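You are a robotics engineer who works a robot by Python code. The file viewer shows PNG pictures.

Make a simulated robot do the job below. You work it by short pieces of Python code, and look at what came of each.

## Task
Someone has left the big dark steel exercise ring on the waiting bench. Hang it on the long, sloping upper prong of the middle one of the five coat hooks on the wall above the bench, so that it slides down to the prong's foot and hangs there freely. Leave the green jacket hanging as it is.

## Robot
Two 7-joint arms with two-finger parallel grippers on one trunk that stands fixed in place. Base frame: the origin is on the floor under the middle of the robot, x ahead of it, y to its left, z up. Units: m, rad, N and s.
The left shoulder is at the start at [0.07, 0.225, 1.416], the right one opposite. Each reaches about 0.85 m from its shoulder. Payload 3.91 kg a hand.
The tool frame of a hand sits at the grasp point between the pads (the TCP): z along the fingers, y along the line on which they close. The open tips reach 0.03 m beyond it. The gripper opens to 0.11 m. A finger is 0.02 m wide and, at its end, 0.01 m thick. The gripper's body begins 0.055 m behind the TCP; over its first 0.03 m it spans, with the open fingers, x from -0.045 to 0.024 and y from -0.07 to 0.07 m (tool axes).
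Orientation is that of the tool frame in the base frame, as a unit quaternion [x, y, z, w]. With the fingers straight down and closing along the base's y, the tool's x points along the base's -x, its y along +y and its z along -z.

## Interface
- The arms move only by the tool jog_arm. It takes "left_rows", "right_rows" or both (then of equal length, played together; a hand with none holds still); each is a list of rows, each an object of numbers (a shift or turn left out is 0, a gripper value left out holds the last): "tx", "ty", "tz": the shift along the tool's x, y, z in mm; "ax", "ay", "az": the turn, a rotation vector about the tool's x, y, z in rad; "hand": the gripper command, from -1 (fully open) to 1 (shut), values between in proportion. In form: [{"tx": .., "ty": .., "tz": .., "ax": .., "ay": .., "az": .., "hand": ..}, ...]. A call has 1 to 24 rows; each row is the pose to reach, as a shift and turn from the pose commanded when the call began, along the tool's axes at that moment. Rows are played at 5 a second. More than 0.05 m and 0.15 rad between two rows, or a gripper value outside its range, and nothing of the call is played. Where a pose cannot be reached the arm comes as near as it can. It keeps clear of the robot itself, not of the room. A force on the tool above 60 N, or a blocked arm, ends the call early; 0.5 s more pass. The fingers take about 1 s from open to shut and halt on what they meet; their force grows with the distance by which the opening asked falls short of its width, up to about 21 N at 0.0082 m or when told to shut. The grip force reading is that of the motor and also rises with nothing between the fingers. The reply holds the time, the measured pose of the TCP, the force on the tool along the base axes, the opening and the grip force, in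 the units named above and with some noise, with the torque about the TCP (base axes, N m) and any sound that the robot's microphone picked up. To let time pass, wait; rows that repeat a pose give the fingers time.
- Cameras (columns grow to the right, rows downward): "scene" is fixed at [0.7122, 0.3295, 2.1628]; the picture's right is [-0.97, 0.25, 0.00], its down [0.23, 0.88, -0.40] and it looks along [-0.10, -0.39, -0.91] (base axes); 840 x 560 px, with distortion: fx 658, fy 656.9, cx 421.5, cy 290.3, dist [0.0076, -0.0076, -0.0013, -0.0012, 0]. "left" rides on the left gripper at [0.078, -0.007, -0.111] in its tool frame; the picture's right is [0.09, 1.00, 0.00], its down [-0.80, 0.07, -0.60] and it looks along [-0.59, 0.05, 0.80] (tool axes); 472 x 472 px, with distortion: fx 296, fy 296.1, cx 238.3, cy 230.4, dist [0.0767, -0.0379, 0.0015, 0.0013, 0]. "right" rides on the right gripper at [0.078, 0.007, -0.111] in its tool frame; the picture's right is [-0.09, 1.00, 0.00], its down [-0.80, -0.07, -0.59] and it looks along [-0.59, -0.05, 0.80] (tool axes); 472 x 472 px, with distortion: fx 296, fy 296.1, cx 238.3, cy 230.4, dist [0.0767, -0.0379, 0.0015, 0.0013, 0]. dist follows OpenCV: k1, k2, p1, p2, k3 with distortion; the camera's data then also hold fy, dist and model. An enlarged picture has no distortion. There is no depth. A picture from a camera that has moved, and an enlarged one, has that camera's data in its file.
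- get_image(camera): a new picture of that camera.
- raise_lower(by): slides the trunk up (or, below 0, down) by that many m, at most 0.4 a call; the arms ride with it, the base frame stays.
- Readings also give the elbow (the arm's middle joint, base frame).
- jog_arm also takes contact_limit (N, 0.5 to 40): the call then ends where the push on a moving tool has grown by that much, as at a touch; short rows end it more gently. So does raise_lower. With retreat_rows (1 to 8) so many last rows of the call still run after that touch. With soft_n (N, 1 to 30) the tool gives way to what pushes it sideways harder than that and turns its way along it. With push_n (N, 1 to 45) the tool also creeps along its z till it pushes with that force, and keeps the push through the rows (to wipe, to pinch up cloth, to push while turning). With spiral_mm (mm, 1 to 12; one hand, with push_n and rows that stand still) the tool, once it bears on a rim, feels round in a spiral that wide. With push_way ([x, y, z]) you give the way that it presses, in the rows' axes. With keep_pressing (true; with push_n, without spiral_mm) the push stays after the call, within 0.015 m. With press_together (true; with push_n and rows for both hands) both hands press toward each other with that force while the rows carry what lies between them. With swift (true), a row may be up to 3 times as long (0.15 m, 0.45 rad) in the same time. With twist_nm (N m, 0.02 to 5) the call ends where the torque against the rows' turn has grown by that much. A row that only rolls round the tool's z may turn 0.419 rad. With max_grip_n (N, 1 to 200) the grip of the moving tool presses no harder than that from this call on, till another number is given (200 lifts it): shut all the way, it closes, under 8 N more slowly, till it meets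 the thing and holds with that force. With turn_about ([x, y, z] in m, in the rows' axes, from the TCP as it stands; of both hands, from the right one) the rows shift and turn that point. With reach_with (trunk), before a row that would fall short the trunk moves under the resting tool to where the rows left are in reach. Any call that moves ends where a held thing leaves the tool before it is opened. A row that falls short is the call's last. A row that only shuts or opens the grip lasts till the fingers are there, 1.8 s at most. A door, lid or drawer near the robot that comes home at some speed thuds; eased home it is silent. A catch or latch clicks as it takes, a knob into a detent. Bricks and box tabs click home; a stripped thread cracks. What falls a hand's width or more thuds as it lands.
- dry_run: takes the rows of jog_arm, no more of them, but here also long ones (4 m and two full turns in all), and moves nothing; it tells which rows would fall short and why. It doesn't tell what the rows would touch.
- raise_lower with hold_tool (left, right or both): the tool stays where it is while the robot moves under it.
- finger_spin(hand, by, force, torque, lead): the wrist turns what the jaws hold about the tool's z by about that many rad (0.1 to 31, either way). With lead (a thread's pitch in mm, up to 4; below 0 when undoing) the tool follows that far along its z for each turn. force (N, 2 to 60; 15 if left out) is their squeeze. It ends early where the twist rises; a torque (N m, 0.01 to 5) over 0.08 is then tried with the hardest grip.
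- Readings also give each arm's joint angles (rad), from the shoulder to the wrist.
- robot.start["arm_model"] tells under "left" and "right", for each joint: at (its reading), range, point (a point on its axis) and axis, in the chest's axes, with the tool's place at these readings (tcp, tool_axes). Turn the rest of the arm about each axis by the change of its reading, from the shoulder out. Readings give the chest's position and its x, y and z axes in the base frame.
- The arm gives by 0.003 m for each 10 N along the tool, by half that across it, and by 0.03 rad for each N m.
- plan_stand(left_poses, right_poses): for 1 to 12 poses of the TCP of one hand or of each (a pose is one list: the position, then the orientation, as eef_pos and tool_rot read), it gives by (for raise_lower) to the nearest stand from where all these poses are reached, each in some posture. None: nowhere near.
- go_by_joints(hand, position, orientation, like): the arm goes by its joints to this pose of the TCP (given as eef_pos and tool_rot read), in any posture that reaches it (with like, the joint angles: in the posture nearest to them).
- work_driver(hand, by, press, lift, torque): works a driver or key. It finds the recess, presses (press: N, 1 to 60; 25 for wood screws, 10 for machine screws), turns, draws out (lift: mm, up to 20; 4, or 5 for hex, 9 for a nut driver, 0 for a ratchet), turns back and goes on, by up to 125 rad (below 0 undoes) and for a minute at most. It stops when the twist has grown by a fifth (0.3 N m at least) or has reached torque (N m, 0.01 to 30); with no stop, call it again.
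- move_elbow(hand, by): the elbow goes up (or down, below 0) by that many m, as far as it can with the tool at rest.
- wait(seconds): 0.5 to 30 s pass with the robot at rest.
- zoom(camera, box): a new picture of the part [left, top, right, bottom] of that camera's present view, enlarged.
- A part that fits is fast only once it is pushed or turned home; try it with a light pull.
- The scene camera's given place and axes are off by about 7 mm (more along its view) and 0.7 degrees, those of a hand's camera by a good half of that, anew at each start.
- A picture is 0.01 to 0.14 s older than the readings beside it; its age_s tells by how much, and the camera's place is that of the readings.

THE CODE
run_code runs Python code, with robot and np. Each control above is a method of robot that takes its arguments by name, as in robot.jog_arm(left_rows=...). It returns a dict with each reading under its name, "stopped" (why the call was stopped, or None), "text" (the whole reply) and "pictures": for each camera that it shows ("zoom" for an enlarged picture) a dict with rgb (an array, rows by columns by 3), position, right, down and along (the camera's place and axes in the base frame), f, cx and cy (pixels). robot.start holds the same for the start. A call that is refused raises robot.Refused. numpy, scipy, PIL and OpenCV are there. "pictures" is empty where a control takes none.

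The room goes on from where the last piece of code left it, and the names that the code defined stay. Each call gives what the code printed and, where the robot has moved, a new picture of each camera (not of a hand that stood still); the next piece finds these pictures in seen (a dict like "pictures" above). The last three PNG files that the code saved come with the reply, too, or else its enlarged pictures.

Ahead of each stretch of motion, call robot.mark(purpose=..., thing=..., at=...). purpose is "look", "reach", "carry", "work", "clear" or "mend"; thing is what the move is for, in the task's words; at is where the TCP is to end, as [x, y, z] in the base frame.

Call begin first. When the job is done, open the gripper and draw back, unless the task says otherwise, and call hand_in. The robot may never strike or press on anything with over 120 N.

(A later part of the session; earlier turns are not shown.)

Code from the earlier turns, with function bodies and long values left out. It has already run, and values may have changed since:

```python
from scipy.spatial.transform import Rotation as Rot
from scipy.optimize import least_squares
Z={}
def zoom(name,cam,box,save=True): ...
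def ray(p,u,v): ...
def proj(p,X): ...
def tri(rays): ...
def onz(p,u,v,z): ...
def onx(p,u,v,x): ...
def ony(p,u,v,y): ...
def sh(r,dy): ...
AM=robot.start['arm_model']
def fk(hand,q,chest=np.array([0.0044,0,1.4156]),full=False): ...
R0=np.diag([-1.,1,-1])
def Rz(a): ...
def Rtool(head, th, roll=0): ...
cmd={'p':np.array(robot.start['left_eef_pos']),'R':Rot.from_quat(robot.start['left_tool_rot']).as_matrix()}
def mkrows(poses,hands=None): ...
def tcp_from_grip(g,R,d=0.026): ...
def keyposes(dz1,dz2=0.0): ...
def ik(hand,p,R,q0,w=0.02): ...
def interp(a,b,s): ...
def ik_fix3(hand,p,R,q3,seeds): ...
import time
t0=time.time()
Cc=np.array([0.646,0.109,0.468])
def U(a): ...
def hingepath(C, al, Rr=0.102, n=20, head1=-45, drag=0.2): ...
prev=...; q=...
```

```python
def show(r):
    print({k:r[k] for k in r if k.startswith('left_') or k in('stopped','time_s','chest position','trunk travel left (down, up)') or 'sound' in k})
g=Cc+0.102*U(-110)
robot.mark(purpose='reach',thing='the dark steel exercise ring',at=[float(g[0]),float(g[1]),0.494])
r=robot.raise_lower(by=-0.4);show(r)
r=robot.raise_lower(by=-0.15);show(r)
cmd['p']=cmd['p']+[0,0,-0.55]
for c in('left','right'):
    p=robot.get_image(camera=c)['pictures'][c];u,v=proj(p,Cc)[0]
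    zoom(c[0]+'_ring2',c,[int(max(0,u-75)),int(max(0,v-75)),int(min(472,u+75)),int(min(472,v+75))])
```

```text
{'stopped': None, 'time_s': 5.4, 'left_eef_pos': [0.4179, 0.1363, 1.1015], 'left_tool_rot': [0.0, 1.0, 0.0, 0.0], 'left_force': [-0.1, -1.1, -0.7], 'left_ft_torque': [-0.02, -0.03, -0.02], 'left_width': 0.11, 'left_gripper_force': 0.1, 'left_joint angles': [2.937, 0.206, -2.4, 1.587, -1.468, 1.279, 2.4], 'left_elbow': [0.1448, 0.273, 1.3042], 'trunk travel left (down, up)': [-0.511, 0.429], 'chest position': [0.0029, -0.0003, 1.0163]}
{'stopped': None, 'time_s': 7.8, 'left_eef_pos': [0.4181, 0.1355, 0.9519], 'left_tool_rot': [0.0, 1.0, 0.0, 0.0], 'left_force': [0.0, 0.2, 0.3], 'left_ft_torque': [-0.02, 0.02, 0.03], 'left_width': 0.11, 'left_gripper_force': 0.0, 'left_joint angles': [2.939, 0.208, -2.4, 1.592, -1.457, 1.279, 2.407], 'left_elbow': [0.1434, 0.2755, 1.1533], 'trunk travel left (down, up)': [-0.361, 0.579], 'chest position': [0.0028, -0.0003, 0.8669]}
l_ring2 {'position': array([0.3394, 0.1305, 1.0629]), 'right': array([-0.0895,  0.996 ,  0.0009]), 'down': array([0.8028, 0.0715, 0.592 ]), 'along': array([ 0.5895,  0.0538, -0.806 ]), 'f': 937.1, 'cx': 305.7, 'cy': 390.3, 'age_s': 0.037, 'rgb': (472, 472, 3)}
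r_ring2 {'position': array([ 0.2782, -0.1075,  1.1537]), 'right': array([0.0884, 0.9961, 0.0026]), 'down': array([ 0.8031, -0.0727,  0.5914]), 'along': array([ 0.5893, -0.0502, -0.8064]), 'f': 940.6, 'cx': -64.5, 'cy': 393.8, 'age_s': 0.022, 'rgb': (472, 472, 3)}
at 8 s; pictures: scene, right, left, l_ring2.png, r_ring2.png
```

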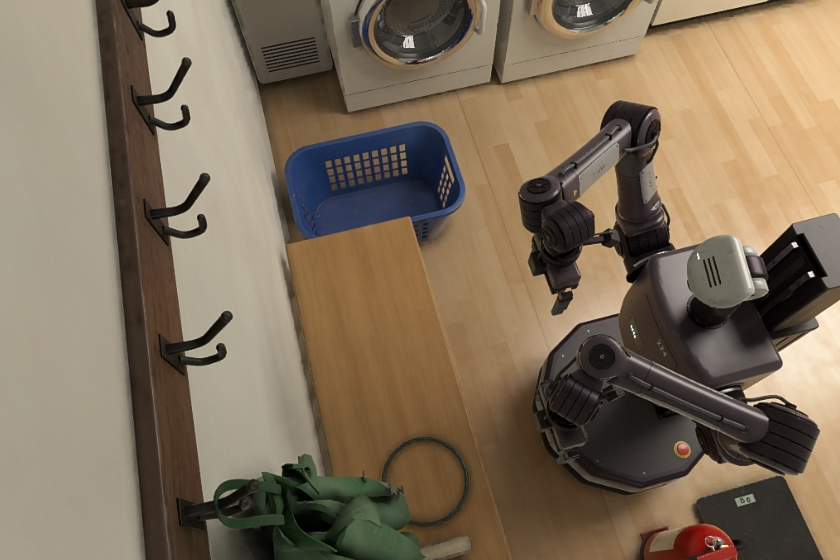

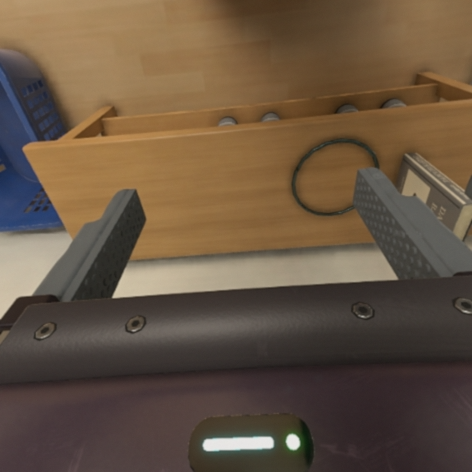

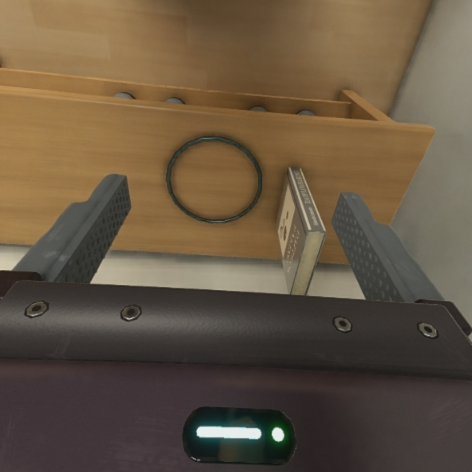

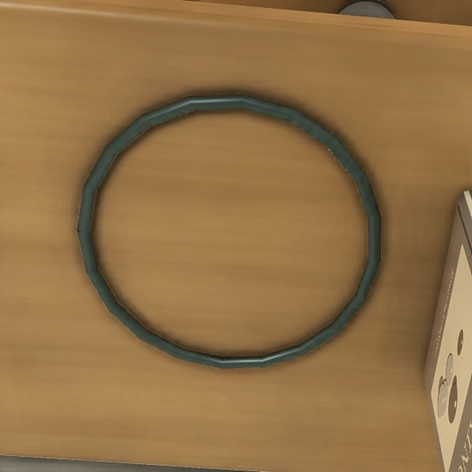

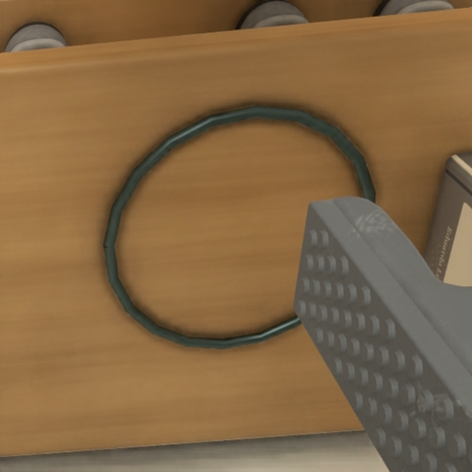

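```python
from scipy.ndimage import map_coordinates
def ringpts(p,C,Rr=0.102,step=3,w=0.018):
    im=p['rgb'].astype(float); m=((im[...,1]-im[...,0])/(im.sum(2)+30))
    out=[]
    for a in np.arange(-180,180,step):
        rs=np.linspace(Rr-w,Rr+w,145);uv=proj(p,C+rs[:,None]*U(a))
        if (uv<0).any() or (uv[:,0]>im.shape[1]-1).any() or (uv[:,1]>im.shape[0]-1).any(): continue
        v=map_coordinates(m,[uv[:,1],uv[:,0]],order=1)>-0.035
        if v[0] or v[-1] or v.sum()<15: continue
        i=np.where(v)[0]
        if i[-1]-i[0]>65: continue
        out.append((a,*((uv[i[0]]+uv[i[-1]])/2),rs[i[-1]]-rs[i[0]]))
    return np.array(out)
def fitc(p,pts,z):
    X=np.array([onz(p,u,v,z) for _,u,v,_ in pts])
    s=least_squares(lambda c:np.hypot(X[:,0]-c[0],X[:,1]-c[1])-c[2],[0.646,0.109,0.1],loss='soft_l1',f_scale=0.001);return s.x,X
RP={};rays=[]
for nm in('s_ring','l_ring','r_ring','l_ring2','r_ring2'):
    RP[nm]=ringpts(Z[nm],Cc)
    print(nm,len(RP[nm]),'tube',np.median(RP[nm][:,3]).round(4),[fitc(Z[nm],RP[nm],z)[0] for z in(0.455,0.468,0.48)])
    c,X=fitc(Z[nm],RP[nm],0.468);d=np.r_[c[:2],0.468]-Z[nm]['position'];rays.append((Z[nm]['position'],d/np.linalg.norm(d)))
    a=np.arctan2(X[:,1]-c[1],X[:,0]-c[0]);e=np.hypot(X[:,0]-c[0],X[:,1]-c[1])-c[2]
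    F={n:np.mean(e*np.exp(1j*n*a)) for n in range(12,30)};n=max(F,key=lambda n:abs(F[n]));print('  n',n,abs(F[n]),np.degrees(np.angle(F[n]))/n)
print(tri(rays))
```

```text
s_ring 98 tube 0.0082 [array([0.6446, 0.1076, 0.1045]), array([0.6451, 0.1093, 0.1037]), array([0.6456, 0.1109, 0.103 ])]
  n 20 0.0002395524296734834 -1.5524888369610832
l_ring 120 tube 0.0085 [array([0.6593, 0.105 , 0.1044]), array([0.6557, 0.1053, 0.1032]), array([0.6523, 0.1055, 0.1021])]
  n 20 0.00023713425628814314 -1.5234007184474698
r_ring 120 tube 0.008 [array([0.6517, 0.1115, 0.1044]), array([0.6478, 0.1092, 0.1033]), array([0.6443, 0.1071, 0.1023])]
  n 20 0.0002315647630577325 -1.1976931075348585
l_ring2 120 tube 0.0088 [array([0.6582, 0.1051, 0.1042]), array([0.6514, 0.1056, 0.102 ]), array([0.6451, 0.1061, 0.1   ])]
  n 20 0.00025118551408665304 -1.5577773205466623
r_ring2 95 tube 0.0083 [array([0.652 , 0.11  , 0.1043]), array([0.6451, 0.1059, 0.1023]), array([0.6387, 0.1022, 0.1006])]
  n 20 0.00024213949727302717 -1.25236356872198
(array([0.6482, 0.1071, 0.4708]), [0.0039, 0.0067, 0.002, 0.002, 0.0043])
at 8 s; pictures: none, as the robot has not moved
```

```python
Cc=np.array([0.651,0.107,0.455]);RR=0.104
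cmd['p']=np.array([0.4181,0.1365,0.9515])
for al in(-100.5,-118.5):
    g=Cc+RR*U(al);R=Rtool(al,0)
    K=[(tcp_from_grip(g+[0,0,0.055],R),R),(tcp_from_grip(g-[0,0,0.005],R),R)]
    for gg,h,th,c in hingepath(Cc,al,RR,drag=0.25)[1::2]:
        R=Rtool(h,th);K.append((tcp_from_grip(gg,R),R))
    print(al,robot.dry_run(left_rows=mkrows(K))['text'])
    D=np.array([0,0,-0.549])
    q=np.array(r['left_joint angles']);prev=(cmd['p']-D,cmd['R'])
    for k in K:
        k=(k[0]-D,k[1])
        for s_ in np.linspace(0.2,1,5): q,e1,e2=ik('left',*interp(prev,k,s_),q)
        prev=k;J=fk('left',q,full=True)[2];print('   ',q.round(2),round(e1,4),round(e2,4),(J[3]+D).round(3),(J[4]+D).round(3),(J[5]+D).round(3))
zoom('l_f1','left',[70,160,150,240]);zoom('l_f2','left',[315,175,395,255]);zoom('l_book','left',[240,155,380,300]);
```

```text
-100.5 left hand would fall short: row 2 (row 2: joint 3 at its end (1 is at the shoulder); short by 0.03 m and 0.0 rad; another posture of the arm reaches the last pose; with reach_with the robot looks for a place from which the rows are in reach)
    [ 1.64 -0.31 -2.57  0.55 -0.94  0.86  2.51] 0.0001 0.0008 [0.353 0.125 0.87 ] [ 0.581 -0.02   0.775] [0.632 0.005 0.726]
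    [ 1.43 -0.35 -2.57  0.33 -0.96  0.8   2.41] 0.0034 0.0218 [0.343 0.112 0.812] [ 0.579 -0.019  0.719] [0.625 0.008 0.667]
    [ 1.49 -0.3  -2.49  0.37 -0.96  0.85  2.39] 0.0 0.0 [0.351 0.124 0.829] [ 0.59  -0.006  0.744] [0.637 0.02  0.691]
    [ 1.54 -0.22 -2.3   0.42 -0.99  0.82  2.35] 0.0 0.0 [0.359 0.145 0.846] [0.602 0.014 0.773] [0.644 0.034 0.714]
    [ 1.57 -0.14 -2.13  0.46 -0.98  0.81  2.34] 0.0 0.0 [0.365 0.166 0.856] [0.613 0.038 0.798] [0.653 0.05  0.736]
    [ 1.56 -0.04 -1.93  0.51 -0.96  0.79  2.36] 0.0 0.0 [0.369 0.193 0.859] [0.622 0.069 0.815] [0.66  0.069 0.75 ]
    [ 1.52  0.08 -1.71  0.6  -0.9   0.71  2.39] 0.0 0.0 [0.37  0.229 0.851] [0.626 0.105 0.818] [0.662 0.09  0.755]
    [ 1.43  0.21 -1.5   0.75 -0.8   0.6   2.45] 0.0 0.0 [0.365 0.27  0.828] [0.619 0.141 0.805] [0.657 0.111 0.748]
    [ 1.29  0.33 -1.32  0.93 -0.64  0.48  2.51] 0.0 0.0 [0.35  0.306 0.793] [0.601 0.169 0.776] [0.643 0.127 0.731]
    [ 1.13  0.42 -1.19  1.1  -0.45  0.36  2.55] 0.0 0.0 [0.328 0.331 0.754] [0.572 0.184 0.739] [0.619 0.135 0.708]
    [ 0.96  0.48 -1.11  1.26 -0.23  0.22  2.55] 0.0 0.0 [0.301 0.347 0.718] [0.536 0.185 0.7  ] [0.587 0.133 0.684]
    [ 0.81  0.5  -1.07  1.4   0.01  0.05  2.49] 0.0 0.0 [0.275 0.353 0.688] [0.494 0.171 0.665] [0.549 0.121 0.663]
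-118.5 every row is in reach
    [ 1.82 -0.18 -2.55  0.96 -0.75  0.74  2.42] 0.0 0.0001 [0.358 0.159 0.923] [0.552 0.005 0.781] [0.601 0.016 0.726]
    [ 1.64 -0.22 -2.57  0.82 -0.75  0.69  2.37] 0.0 0.0 [0.361 0.151 0.872] [0.556 0.003 0.724] [0.601 0.016 0.666]
    [ 1.69 -0.15 -2.5   0.85 -0.74  0.75  2.36] 0.0 0.0 [0.365 0.168 0.887] [0.565 0.018 0.749] [0.611 0.028 0.691]
    [ 1.71 -0.1  -2.43  0.84 -0.72  0.83  2.37] 0.0 0.0 [0.366 0.183 0.894] [0.577 0.033 0.772] [0.624 0.039 0.714]
    [ 1.71 -0.04 -2.33  0.8  -0.7   0.93  2.4 ] 0.0 0.0 [0.368 0.198 0.895] [0.59  0.05  0.793] [0.639 0.051 0.736]
    [ 1.68  0.02 -2.2   0.76 -0.67  0.99  2.46] 0.0 0.0 [0.37  0.214 0.888] [0.603 0.072 0.806] [0.652 0.067 0.75 ]
    [ 1.63  0.1  -2.03  0.75 -0.63  0.98  2.53] 0.0 0.0 [0.37  0.238 0.875] [0.612 0.1   0.81 ] [0.661 0.086 0.755]
    [ 1.54  0.22 -1.82  0.82 -0.56  0.88  2.6 ] 0.0 0.0 [0.367 0.27  0.854] [0.611 0.132 0.799] [0.66  0.107 0.748]
    [ 1.42  0.35 -1.62  0.96 -0.44  0.72  2.67] 0.0 0.0 [0.355 0.309 0.822] [0.596 0.163 0.774] [0.645 0.126 0.731]
    [ 1.26  0.47 -1.47  1.14 -0.27  0.51  2.72] 0.0 0.0 [0.334 0.343 0.785] [0.566 0.182 0.738] [0.617 0.136 0.708]
    [ 1.1   0.55 -1.38  1.32 -0.05  0.26  2.73] 0.0 0.0 [0.309 0.365 0.75 ] [0.524 0.184 0.699] [0.576 0.133 0.684]
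    [ 0.95  0.58 -1.35  1.49  0.2  -0.01  2.65] 0.0 0.0 [0.286 0.373 0.72 ] [0.476 0.167 0.663] [0.528 0.114 0.663]
l_f1 {'position': array([0.3394, 0.1305, 1.0629]), 'right': array([-0.0895,  0.996 ,  0.0009]), 'down': array([0.8028, 0.0715, 0.592 ]), 'along': array([ 0.5895,  0.0538, -0.806 ]), 'f': 1761.9, 'cx': 988.6, 'cy': 415.4, 'age_s': 0.037, 'rgb': (472, 472, 3)}
l_f2 {'position': array([0.3394, 0.1305, 1.0629]), 'right': array([-0.0895,  0.996 ,  0.0009]), 'down': array([0.8028, 0.0715, 0.592 ]), 'along': array([ 0.5895,  0.0538, -0.806 ]), 'f': 1758.4, 'cx': -446.3, 'cy': 326.8, 'age_s': 0.037, 'rgb': (472, 472, 3)}
l_book {'position': array([0.3394, 0.1305, 1.0629]), 'right': array([-0.0895,  0.996 ,  0.0009]), 'down': array([0.8028, 0.0715, 0.592 ]), 'along': array([ 0.5895,  0.0538, -0.806 ]), 'f': 967.8, 'cx': 5.5, 'cy': 245.5, 'age_s': 0.037, 'rgb': (472, 472, 3)}
at 8 s; pictures: scene, l_f1.png, l_f2.png, l_book.png
```

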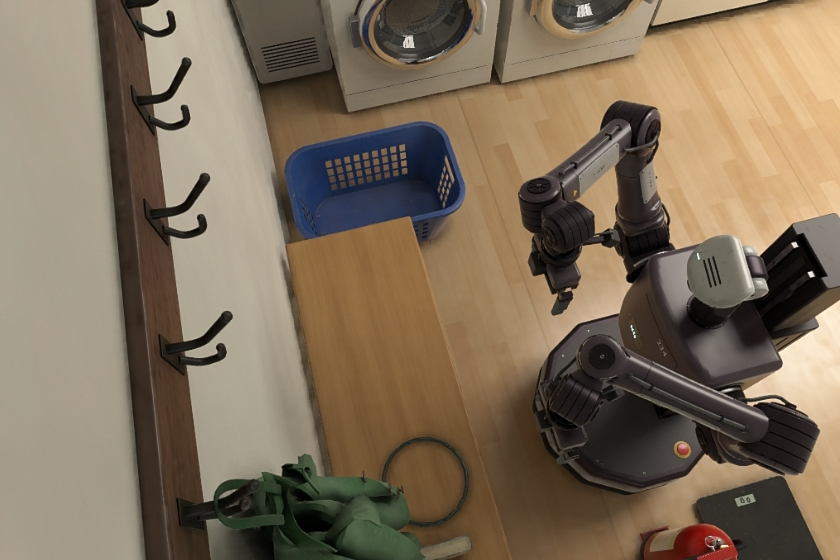

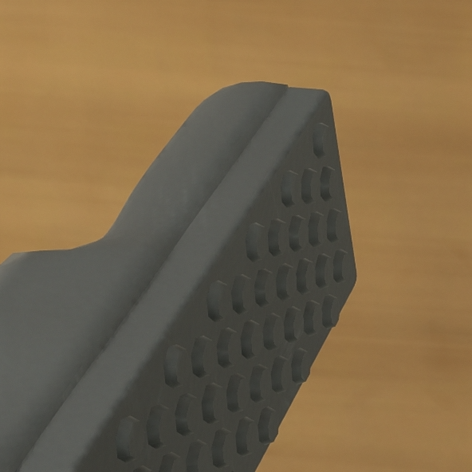

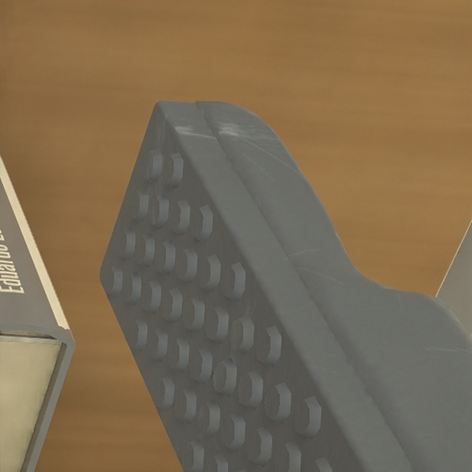

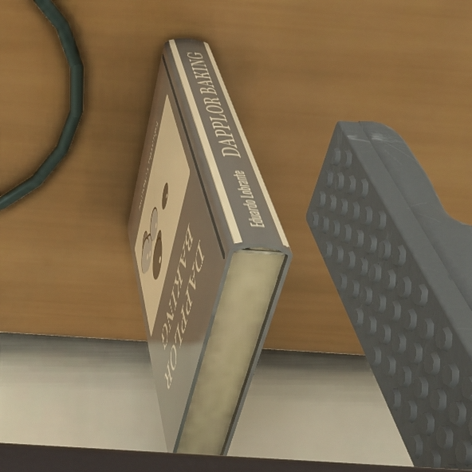

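```python
def ss(s): return 3*s*s-2*s**3
def hv(w): return 1-2*w/0.11
def play(poses,hands=None,**kw):
    r=robot.jog_arm(left_rows=mkrows(poses,hands),**kw)
    if r['stopped'] is None: cmd['p'],cmd['R']=np.array(poses[-1][0]),poses[-1][1]
    else: cmd['p'],cmd['R']=np.array(r['left_eef_pos']),Rot.from_quat(r['left_tool_rot']).as_matrix()
    show(r); print('aim',poses[-1][0],Rot.from_matrix(poses[-1][1]).as_quat())
    return r
AL=-118.5
g=Cc+RR*U(AL);Rg=Rtool(AL,0);p1=tcp_from_grip(g+[0,0,0.05],Rg);p0=cmd['p'].copy();pm=np.array([p1[0]-0.02,p1[1]+0.01,0.74])
n=18;poses=[];hands=[]
for i in range(1,n+1):
    s=ss(i/n);poses.append(((1-s)**2*p0+2*s*(1-s)*pm+s*s*p1,interp((p0,cmd['R']),(p1,Rg),s)[1]));hands.append(hv(0.11-0.075*s))
print(robot.dry_run(left_rows=mkrows(poses))['text'])
r=play(poses,hands)
print(r['text'])
```

```text
every row is in reach
{'stopped': None, 'time_s': 12.6, 'left_eef_pos': [0.5996, 0.0151, 0.5312], 'left_tool_rot': [0.245, 0.969, 0.002, -0.001], 'left_force': [0.2, -0.5, -0.4], 'left_ft_torque': [-0.01, 0.01, -0.01], 'left_width': 0.0348, 'left_gripper_force': 0.1, 'left_joint angles': [1.682, -0.115, -2.229, 0.833, -1.117, 0.518, 2.105], 'left_elbow': [0.3654, 0.1734, 0.8873], 'trunk travel left (down, up)': [-0.361, 0.579], 'chest position': [0.0039, -0.0006, 0.8665]}
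aim [0.6014 0.0156 0.531 ] [0.2462 0.9692 0.     0.    ]
time_s: 12.6
left_eef_pos: [0.5996, 0.0151, 0.5312]
left_tool_rot: [0.245, 0.969, 0.002, -0.001]
left_force: [0.2, -0.5, -0.4]
left_ft_torque: [-0.01, 0.01, -0.01]
left_width: 0.0348
left_gripper_force: 0.1
left_joint angles: [1.682, -0.115, -2.229, 0.833, -1.117, 0.518, 2.105]
left_elbow: [0.3654, 0.1734, 0.8873]
right_eef_pos: [0.3584, -0.1136, 1.0444]
right_tool_rot: [0.0, 1.0, 0.002, 0.0]
right_force: [0.5, 0.6, 0.2]
right_ft_torque: [0.0, 0.04, -0.02]
right_width: 0.1098
right_gripper_force: 0.1
right_joint angles: [2.969, 0.386, -2.477, 1.51, 1.216, 2.009, -1.309]
right_elbow: [0.137, -0.3261, 1.1411]
left joints allow a turn about the tool's z of: [5.411, -1.222]
trunk travel left (down, up): [-0.361, 0.579]
chest position: [0.0039, -0.0006, 0.8665]
chest axes: [[1.0, 0.0, -0.0041], [0.0, 1.0, 0.0008], [0.0041, -0.0008, 1.0]]
at 13 s; pictures: scene, left
```

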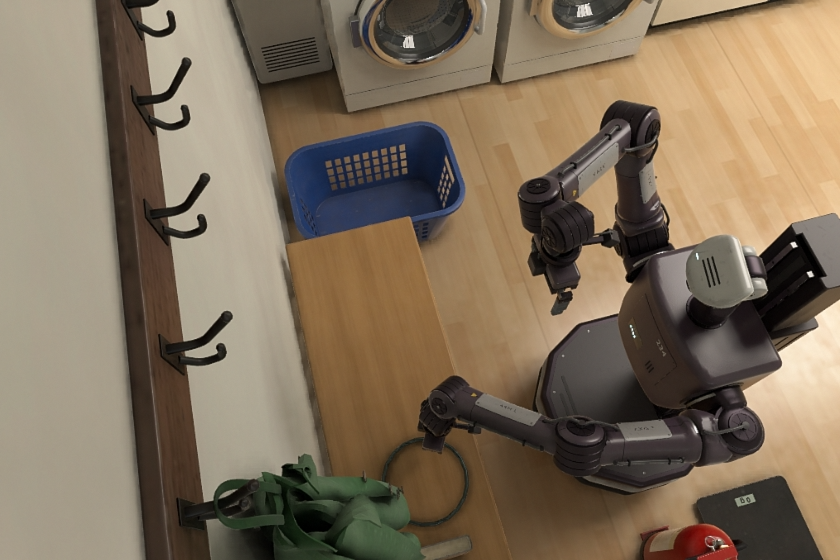

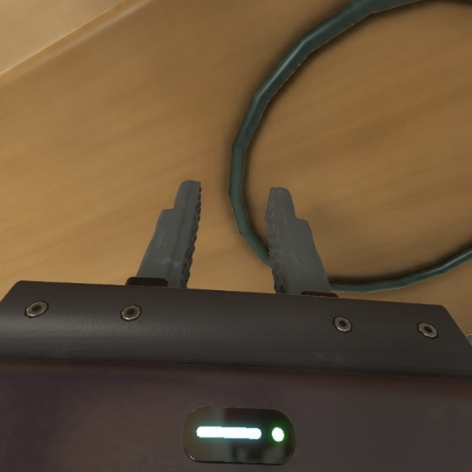

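```python
pl=seen['left'];Z['l3']=pl
RP['l3']=ringpts(pl,Cc,RR,step=1.5,w=0.014)
ok=RP['l3'];ok=ok[(ok[:,2]<250)|(ok[:,1]>345)&(ok[:,2]<290)];RP['l3']=ok
print(len(ok),np.median(ok[:,3]))
for z in(0.45,0.455,0.46,0.465): print(z,fitc(pl,ok,z)[0],fitc(Z['l_ring2'],RP['l_ring2'],z)[0],fitc(Z['l_ring'],RP['l_ring'],z)[0])
p=zoom('l_near','left',[150,80,320,250])
Pt=np.array(r['left_eef_pos']);Rt=Rot.from_quat(r['left_tool_rot']).as_matrix()
for sy in(-1,1):
    for sx in(1,-1): print(proj(p,Pt+Rt@[0.01*sx,0.0174*sy,0.03]))
print('grip aim px',proj(p,g))
P2=np.array([0.4181,0.1355,0.9519])
for nm,sy in(('l_f1',-1),('l_f2',1)):
    print(nm,[proj(Z[nm],P2+R0@[0.01*sx,0.055*sy,0.03]) for sx in(1,-1)])
```

```text
54 0.00894444444444445
0.45 [0.6605 0.1063 0.1078] [0.6608 0.1049 0.1051] [0.6606 0.1049 0.1048]
0.455 [0.657  0.1048 0.1051] [0.6582 0.1051 0.1042] [0.6593 0.105  0.1044]
0.46 [0.6536 0.1033 0.1023] [0.6556 0.1053 0.1034] [0.6579 0.1051 0.1039]
0.465 [0.6501 0.1018 0.0995] [0.653  0.1055 0.1025] [0.6565 0.1052 0.1035]
l_near {'position': array([0.527 , 0.0482, 0.6436]), 'right': array([0.3963, 0.9181, 0.004 ]), 'down': array([ 0.74  , -0.3221,  0.5905]), 'along': array([ 0.5434, -0.2311, -0.8071]), 'f': 827.4, 'cx': 245.1, 'cy': 415.5, 'age_s': 0.036, 'rgb': (472, 472, 3)}
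[[146.2742 260.7995]]
[[144.5706 351.2602]]
[[330.1184 275.4888]]
[[315.5748 363.9484]]
grip aim px [[240.1121 226.0564]]
l_f1 [array([[336.2627,  44.3637]]), array([[364.0569, 244.4535]])]
l_f2 [array([[151.3074,  58.3053]]), array([[ 91.0498, 243.9162]])]
at 13 s; pictures: l_near.png
```

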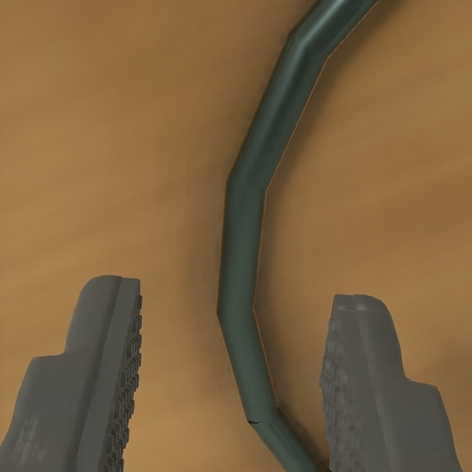

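```python
g=g+np.array([0.002,-0.0005,0])
zs=list(np.arange(0.526,0.4905,-0.005))+[0.488,0.486]+list(np.arange(0.4848,0.474,-0.0012))
poses=[(np.array([g[0],g[1],z]),Rg) for z in zs]
print(len(poses),robot.dry_run(left_rows=mkrows(poses))['text'])
robot.mark(purpose='reach',thing='the dark steel exercise ring',at=[float(g[0]),float(g[1]),0.481])
r=play(poses,contact_limit=3.5)
print(r['text'][:400])
zoom('l_near2','left',[170,110,310,250]);
```

```text
20 every row is in reach
{'stopped': "stopped in row 18 (left hand): the force on the tool changed by as much as was asked; the commanded pose now lies on the row's line, as far along as the tool got", 'time_s': 16.6, 'left_eef_pos': [0.6021, 0.0152, 0.4793], 'left_tool_rot': [0.245, 0.969, 0.001, -0.001], 'left_force': [1.1, 0.1, 0.1], 'left_ft_torque': [0.0, -0.02, -0.01], 'left_width': 0.0348, 'left_gripper_force': 0.1, 'left_joint angles': [1.541, -0.166, -2.234, 0.668, -1.101, 0.476, 2.037], 'left_elbow': [0.363, 0.1615, 0.8444], 'trunk travel left (down, up)': [-0.361, 0.579], 'chest position': [0.0042, -0.0013, 0.866]}
aim [0.6034 0.0151 0.474 ] [0.2462 0.9692 0.     0.    ]
time_s: 16.6
left_eef_pos: [0.6021, 0.0152, 0.4793]
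left_tool_rot: [0.245, 0.969, 0.001, -0.001]
left_force: [1.1, 0.1, 0.1]
left_ft_torque: [0.0, -0.02, -0.01]
left_width: 0.0348
left_gripper_force: 0.1
left_joint angles: [1.541, -0.166, -2.234, 0.668, -1.101, 0.476, 2.037]
left_elbow: [0.363, 0.1615, 0.8444]
right_eef_pos: [0.3586, -0.1137, 1.0442]
right_tool_rot: [0.0, 1.0, 0.002, 0.0]
right_fo
l_near2 {'position': array([0.531 , 0.0478, 0.592 ]), 'right': array([0.3977, 0.9175, 0.0024]), 'down': array([ 0.7391, -0.3219,  0.5918]), 'along': array([ 0.5438, -0.2335, -0.806 ]), 'f': 1002.4, 'cx': 230.4, 'cy': 404.5, 'age_s': 0.013, 'rgb': (472, 472, 3)}
at 17 s; pictures: scene, left, l_near2.png
```

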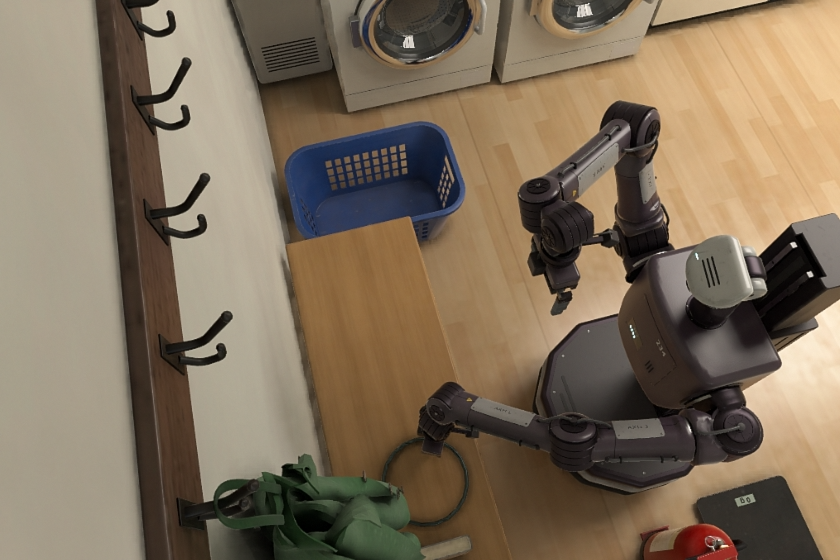

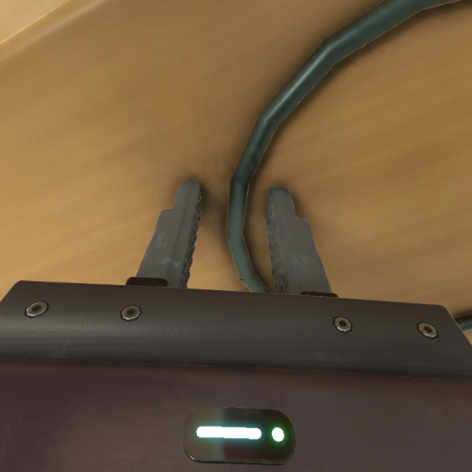

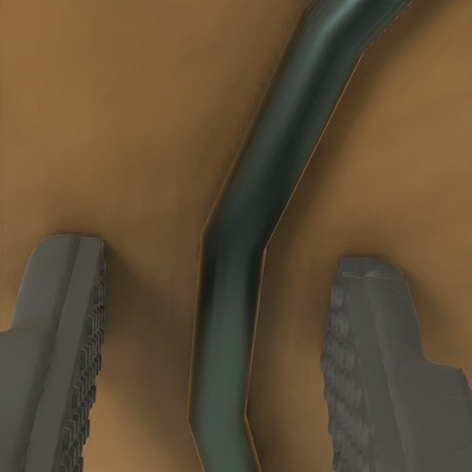

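```python
r=robot.jog_arm(left_rows=[{'hand':1.0}]);show(r)
zoom('l_near3','left',[170,110,310,250]);
```

```text
{'stopped': None, 'time_s': 17.6, 'left_eef_pos': [0.6018, 0.0148, 0.4807], 'left_tool_rot': [0.245, 0.969, 0.002, -0.002], 'left_force': [1.5, -0.4, -0.1], 'left_mean force': [0.17, -0.04, 0.13], 'left_ft_torque': [0.02, 0.01, 0.0], 'left_width': 0.0091, 'left_gripper_force': 20.7, 'left_joint angles': [1.541, -0.168, -2.232, 0.67, -1.103, 0.475, 2.039], 'left_elbow': [0.363, 0.1615, 0.8444], 'trunk travel left (down, up)': [-0.361, 0.579], 'chest position': [0.0042, -0.0013, 0.866]}
l_near3 {'position': array([0.5289, 0.0464, 0.5926]), 'right': array([0.3959, 0.9183, 0.0015]), 'down': array([ 0.7408, -0.3203,  0.5906]), 'along': array([ 0.5428, -0.2327, -0.8071]), 'f': 1002.4, 'cx': 230.4, 'cy': 404.5, 'age_s': 0.044, 'rgb': (472, 472, 3)}
at 18 s; pictures: scene, left, l_near3.png
```

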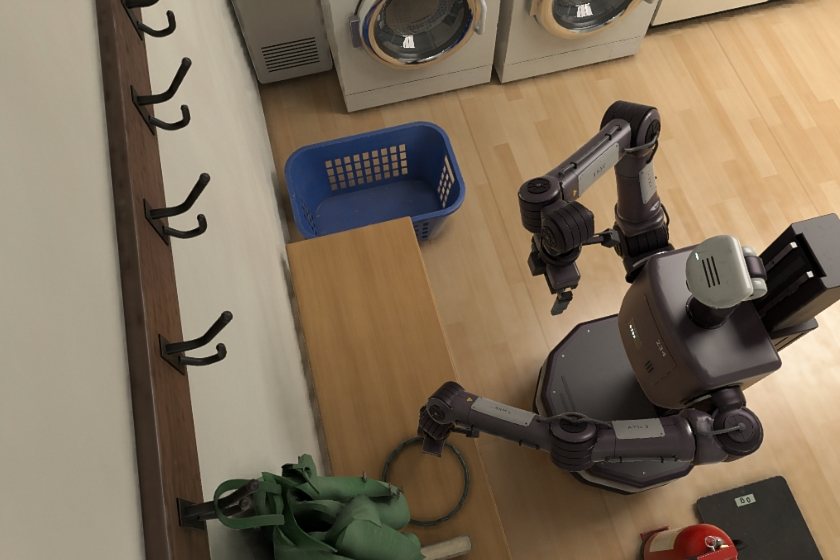

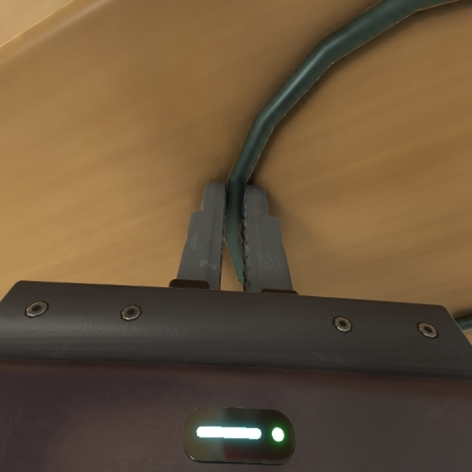

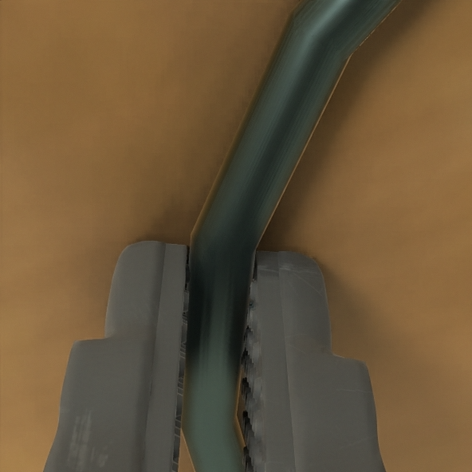

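```python
cmd['p']=np.array([g[0],g[1],0.480]);cmd['R']=Rg
DG=0.0255
g0=cmd['p']+Rg[:,2]*DG;C0=g0-RR*U(AL)
HP=hingepath(C0,AL,RR,n=26,head1=-50,drag=0.25)
hp=[]
for gg,h,th,c in HP:
    lift=0.001+0.03*max(0,(th-62)/28)**2
    R=Rtool(h,th);hp.append((tcp_from_grip(gg+[0,0,lift],R,DG),R))
print([round(x[2]) for x in HP])
print(robot.dry_run(left_rows=mkrows(hp[2:]))['text'])
robot.mark(purpose='carry',thing='the dark steel exercise ring',at=[0.833,-0.015,1.62])
r=play(hp[:11])
zoom('l_near4','left',[170,110,310,250]);
```

```text
[2, 4, 7, 10, 13, 16, 20, 24, 28, 32, 36, 41, 45, 49, 54, 58, 62, 66, 70, 74, 77, 80, 83, 86, 88, 90]
every row is in reach
{'stopped': None, 'time_s': 20.9, 'left_eef_pos': [0.6237, -0.0365, 0.601], 'left_tool_rot': [0.135, 0.941, -0.308, -0.043], 'left_force': [0.1, -0.5, 0.3], 'left_ft_torque': [0.0, -0.04, -0.05], 'left_width': 0.0091, 'left_gripper_force': 21.2, 'left_joint angles': [1.59, -0.037, -1.925, 0.538, -1.1, 0.897, 2.061], 'left_elbow': [0.3693, 0.1951, 0.8656], 'trunk travel left (down, up)': [-0.361, 0.579], 'chest position': [0.003, -0.0007, 0.8637]}
aim [ 0.6238 -0.0374  0.5994] [ 0.1342  0.9405 -0.3091 -0.0441]
l_near4 {'position': array([0.565 , 0.0433, 0.6938]), 'right': array([ 0.1452,  0.7969, -0.5864]), 'down': array([0.8822, 0.1642, 0.4414]), 'along': array([ 0.448 , -0.5814, -0.6791]), 'f': 1002.4, 'cx': 230.4, 'cy': 404.5, 'age_s': 0.039, 'rgb': (472, 472, 3)}
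at 21 s; pictures: scene, left, l_near4.png
```

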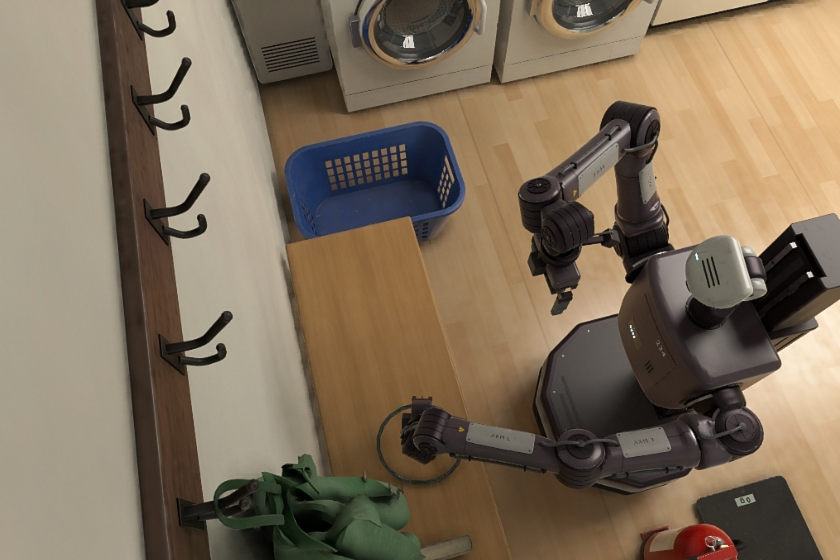

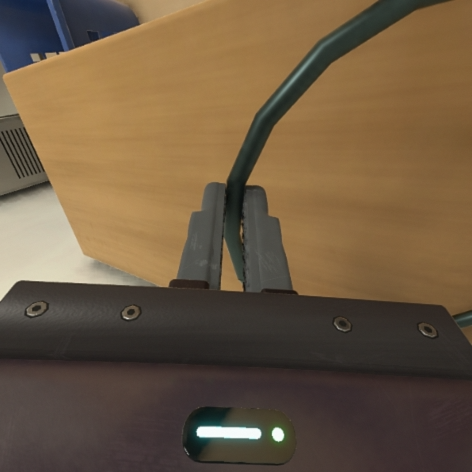

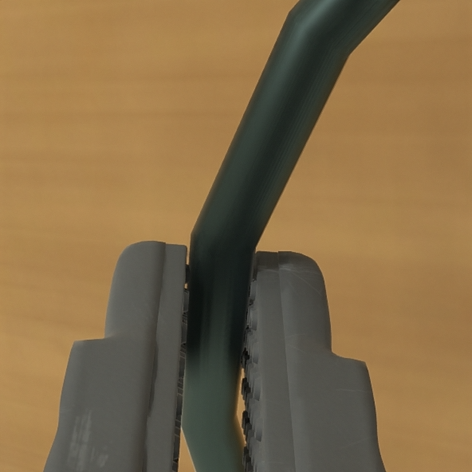

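```python
poses=[]
gend=np.array([0.705,-0.025,1.09]);gl=HP[-1][0]
for j in range(24):
    if j<15: gg,h,th,_=HP[11+j];gg=gg.copy()
    else:
        s=(j-14)/9;gg=gl+np.r_[(gend-gl)[:2],0]*ss(s);h=-50+35*(1.35*s+0.3*s*s-0.65*s**3);th=90
    gg[2]+=0.001+(gend[2]-gl[2])*ss(max(0,(j-5)/18))
    R=Rtool(h,th);poses.append((tcp_from_grip(gg,R,DG),R))
pp=[(cmd['p'],cmd['R'])]+poses
print(max(np.linalg.norm(a[0]-b[0]) for a,b in zip(pp,pp[1:])),max(Rot.from_matrix(a[1].T@b[1]).magnitude() for a,b in zip(pp,pp[1:])))
d=robot.dry_run(left_rows=mkrows(poses))['text'];print(d)
if d.startswith('every'):
    r=play(poses)
    zoom('l_near5','left',[170,110,310,250]);
```

```text
0.03550182347104548 0.09624925745619475
every row is in reach
{'stopped': None, 'time_s': 26.2, 'left_eef_pos': [0.6778, -0.0186, 1.0898], 'left_tool_rot': [0.431, -0.561, 0.562, -0.43], 'left_force': [0.1, -0.6, -0.7], 'left_ft_torque': [0.06, 0.01, -0.01], 'left_width': 0.0091, 'left_gripper_force': 21.2, 'left_joint angles': [1.41, 0.094, -0.576, 1.461, -0.452, -1.082, 2.574], 'left_elbow': [0.3685, 0.2422, 0.8334], 'trunk travel left (down, up)': [-0.361, 0.579], 'chest position': [0.0029, -0.0005, 0.8642]}
aim [ 0.6804 -0.0184  1.091 ] [-0.4305  0.561  -0.561   0.4305]
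l_near5 {'position': array([ 0.5511, -0.0627,  1.0993]), 'right': array([-0.023 , -0.0877, -0.9959]), 'down': array([-0.3673,  0.9271, -0.0731]), 'along': array([ 0.9298,  0.3642, -0.0536]), 'f': 1002.4, 'cx': 230.4, 'cy': 404.5, 'age_s': 0.014, 'rgb': (472, 472, 3)}
at 26 s; pictures: scene, left, l_near5.png
```

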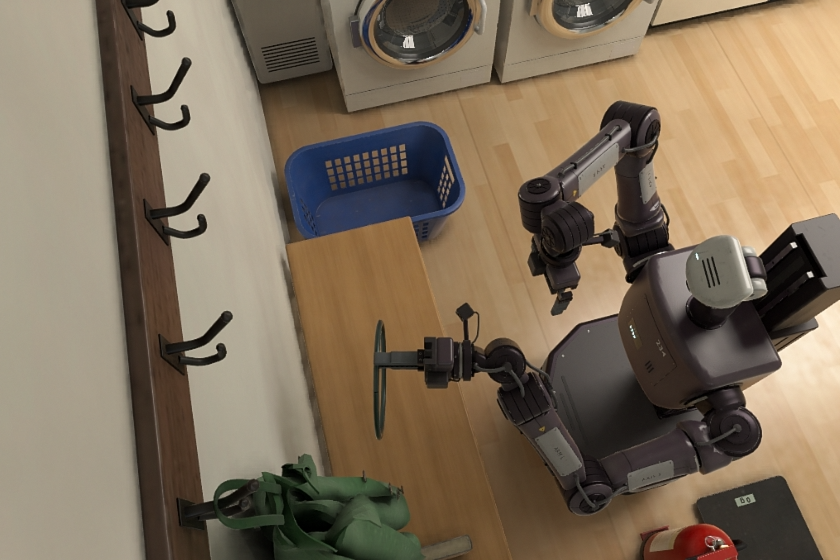

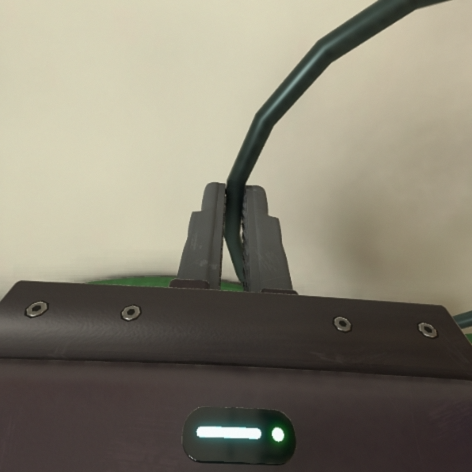

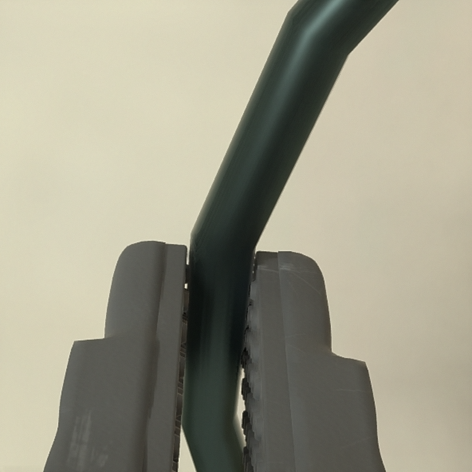

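```python
H=np.array([0.85,-0.047,1.615])
def zoomat(name,c,X,h):
    p=robot.get_image(camera=c)['pictures'][c];u,v=proj(p,X)[0];W=p['rgb'].shape[1];Hh=p['rgb'].shape[0]
    u=min(max(u,h),W-h);v=min(max(v,h),Hh-h)
    return zoom(name,c,[int(u-h),int(v-h),int(u+h),int(v+h)])
r=robot.raise_lower(by=0.4);show(r);rA=r
zoomat('hA','left',H,55)
if r['stopped'] is None:
    r=robot.raise_lower(by=0.17);show(r);rB=r
    cmd['p']=cmd['p']+[0,0,0.57]
    zoomat('hB','left',H,55)
    zoom('sB','scene',[130,110,430,330]);
```

```text
{'stopped': None, 'time_s': 31.7, 'left_eef_pos': [0.6787, -0.0189, 1.4898], 'left_tool_rot': [0.43, -0.56, 0.563, -0.43], 'left_force': [0.0, -0.9, -1.2], 'left_ft_torque': [-0.02, 0.01, -0.03], 'left_width': 0.0091, 'left_gripper_force': 21.4, 'left_joint angles': [1.414, 0.105, -0.585, 1.466, -0.466, -1.079, 2.601], 'left_elbow': [0.3677, 0.2482, 1.2354], 'trunk travel left (down, up)': [-0.761, 0.179], 'chest position': [0.006, -0.0009, 1.2667]}
hA {'position': array([ 0.5516, -0.0634,  1.4967]), 'right': array([-0.0233, -0.0875, -0.9958]), 'down': array([-0.3659,  0.9278, -0.073 ]), 'along': array([ 0.9304,  0.3627, -0.0537]), 'f': 1296.6, 'cx': 824.2, 'cy': 718.1, 'age_s': 0.025, 'rgb': (472, 472, 3)}
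{'stopped': None, 'time_s': 34.3, 'left_eef_pos': [0.6804, -0.0166, 1.6587], 'left_tool_rot': [0.43, -0.56, 0.563, -0.43], 'left_force': [0.3, 0.2, -0.6], 'left_ft_torque': [0.0, 0.04, 0.01], 'left_width': 0.0091, 'left_gripper_force': 21.2, 'left_joint angles': [1.414, 0.106, -0.586, 1.468, -0.468, -1.079, 2.604], 'left_elbow': [0.369, 0.2446, 1.4081], 'trunk travel left (down, up)': [-0.931, 0.009], 'chest position': [0.0065, 0.0005, 1.436]}
hB {'position': array([ 0.551 , -0.0633,  1.6657]), 'right': array([-0.0229, -0.0878, -0.9959]), 'down': array([-0.3662,  0.9277, -0.0733]), 'along': array([ 0.9303,  0.363 , -0.0534]), 'f': 1281.6, 'cx': 48.9, 'cy': 639.1, 'age_s': 0.038, 'rgb': (472, 472, 3)}
sB {'position': array([0.7122, 0.3295, 2.1628]), 'right': array([-0.9673,  0.2536,  0.    ]), 'down': array([ 0.2319,  0.8845, -0.4048]), 'along': array([-0.1027, -0.3916, -0.9144]), 'f': 1686.5, 'cx': 781.5, 'cy': 462.0, 'age_s': 0.068, 'rgb': (564, 840, 3)}
at 34 s; pictures: scene, right, left, hA.png, hB.png, sB.png
```

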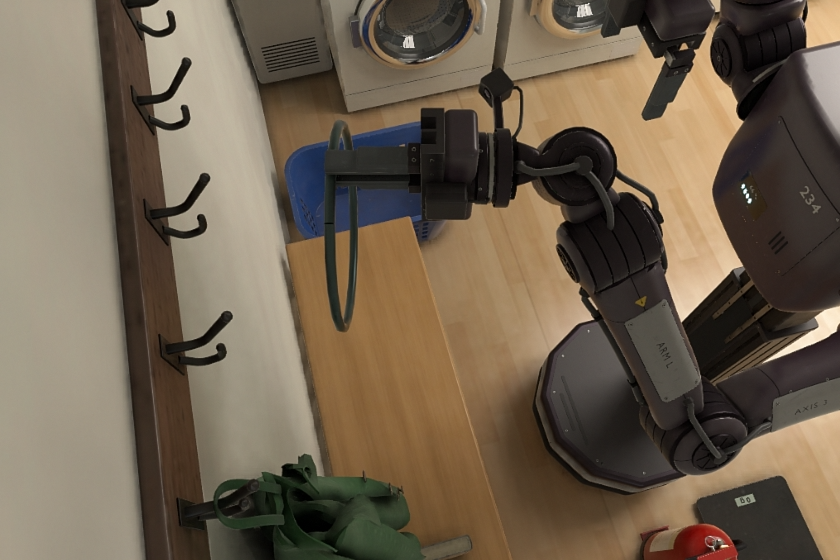

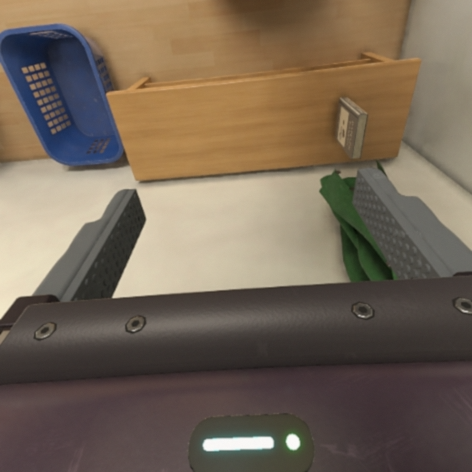

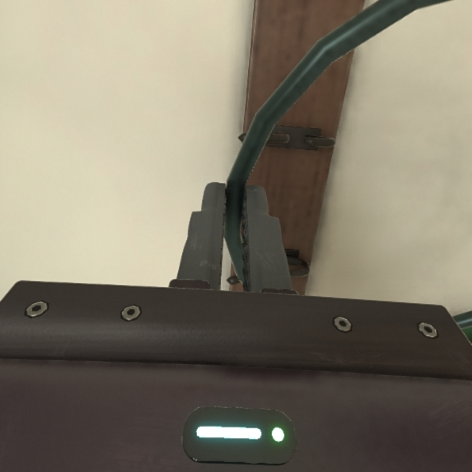

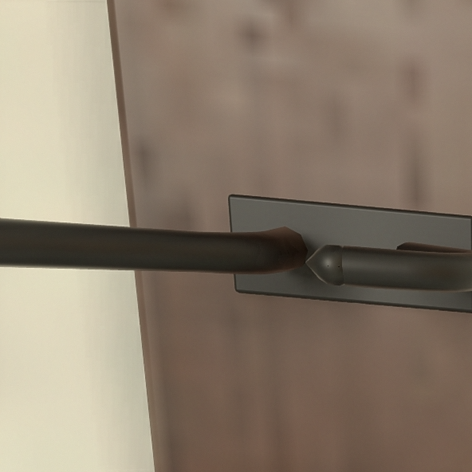

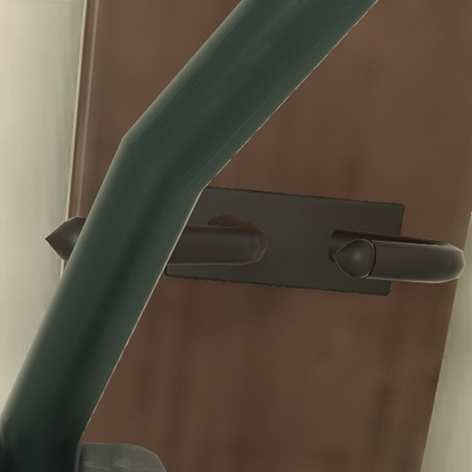

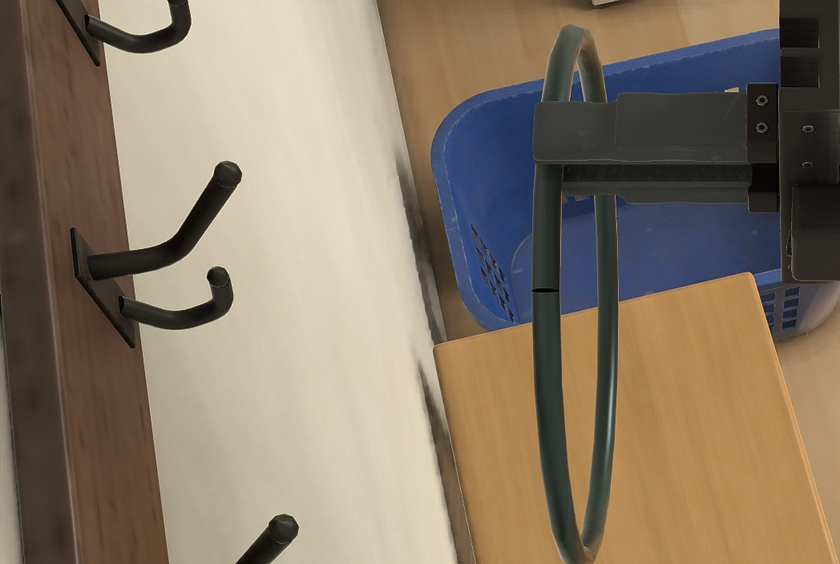

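```python
obs={
 'lowtip':[('hA',306,264),('hB',329,257),('s_h3',535,316)],
 'uptip':[('hB',45,238),('s_h3',560,84)],
 'plTL':[('hA',237,291),('hB',167,275),('s_h3',230,325)],
 'plTR':[('hA',230,196),('s_h3',221,220)],
 'plBL':[('hB',388,293),('s_h3',352,480)],
 'seam':[('l_ring2',86,230),('l_near',264,416),('s_ring',358,86)],
}
for k,o in obs.items(): print(k,tri([ray(Z[n],u,v) for n,u,v in o]))
def corr(p,e):
    M=np.array([p['right'],p['down'],p['along']]).T;M2=M@Rot.from_rotvec(e[3:]).as_matrix();q=dict(p)
    q['position']=np.array(p['position'])+M@e[:3];q['right'],q['down'],q['along']=M2.T;return q
PB=np.array([0.6792,-0.0178,1.6592]);RB=Rot.from_quat(rB['left_tool_rot']).as_matrix()
known=[('l_f1',329,91,P2+R0@[0.0095,-0.055,0.03]),('l_f1',357,281,P2+R0@[-0.0095,-0.055,0.03]),('l_f2',158,101,P2+R0@[0.0095,0.055,0.03]),('l_f2',99,278,P2+R0@[-0.0095,0.055,0.03]),
       ('sB',534,132,PB+RB@[0,-0.0135,0.03])]
names=list(obs)
def cam(n,x): return corr(Z[n],x[:6] if n[0]=='s' else x[6:12])
def res(x):
    out=[x[:3]/[0.006,0.006,0.01],x[3:6]/0.01,x[6:9]/0.004,x[9:12]/0.006]
    def rr(n,u,v,X):
        o,d=ray(cam(n,x),u,v);D=np.linalg.norm(X-o);return np.cross(X-o,d)/(0.0008+0.001*D)
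    for i,k in enumerate(names):
        X=x[12+3*i:15+3*i]
        for n,u,v in obs[k]: out.append(rr(n,u,v,X))
        if k=='seam': out.append([(X[2]-0.4545)/0.001])
    for n,u,v,X in known: out.append(rr(n,u,v,X))
    return np.concatenate(out)
x0=np.r_[np.zeros(12),np.concatenate([tri([ray(Z[n],u,v) for n,u,v in obs[k]])[0] for k in names])]
S=least_squares(res,x0,x_scale=0.003);XB=S.x;print(S.cost,XB[:12])
for i,k in enumerate(names): print(k,XB[12+3*i:15+3*i])
yh=(XB[13]+XB[16])/2
for q in [(260,307),(320,299),(380,291),(410,284),(430,277),(458,255),(505,180),(559,101),(537,326)]: print(q,ony(cam('s_h3',XB),*q,yh))
```

```text
lowtip (array([ 0.8392, -0.0446,  1.5966]), [0.0009, 0.0003, 0.0011])
uptip (array([ 0.816 , -0.0455,  1.6592]), [0.0008, 0.0008])
plTL (array([ 0.881 , -0.0345,  1.6272]), [0.0011, 0.0013, 0.0019])
plTR (array([ 0.881 , -0.0555,  1.6282]), [0.0012, 0.0012])
plBL (array([ 0.8806, -0.0357,  1.5709]), [0.0014, 0.0014])
seam (array([0.6429, 0.0062, 0.477 ]), [0.0018, 0.0021, 0.0011])
2.2181376041623846 [ 0.004  -0.0014  0.0012 -0.001  -0.0075  0.0007  0.0004 -0.0035  0.0015
  0.0022 -0.0031  0.0012]
lowtip [ 0.8406 -0.0476  1.5968]
uptip [ 0.8166 -0.0481  1.6592]
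plTL [ 0.882  -0.0375  1.6273]
plTR [ 0.882  -0.0584  1.6277]
plBL [ 0.882  -0.0381  1.5713]
seam [0.6514 0.0006 0.4546]
(260, 307) [ 0.8807 -0.0478  1.6166]
(320, 299) [ 0.8711 -0.0478  1.6151]
(380, 291) [ 0.8614 -0.0478  1.6136]
(410, 284) [ 0.8562 -0.0478  1.6137]
(430, 277) [ 0.8526 -0.0478  1.6145]
(458, 255) [ 0.8463 -0.0478  1.619 ]
(505, 180) [ 0.8325 -0.0478  1.6371]
(559, 101) [ 0.818  -0.0478  1.6549]
(537, 326) [ 0.841  -0.0478  1.5928]
at 34 s; pictures: none, as the robot has not moved
```

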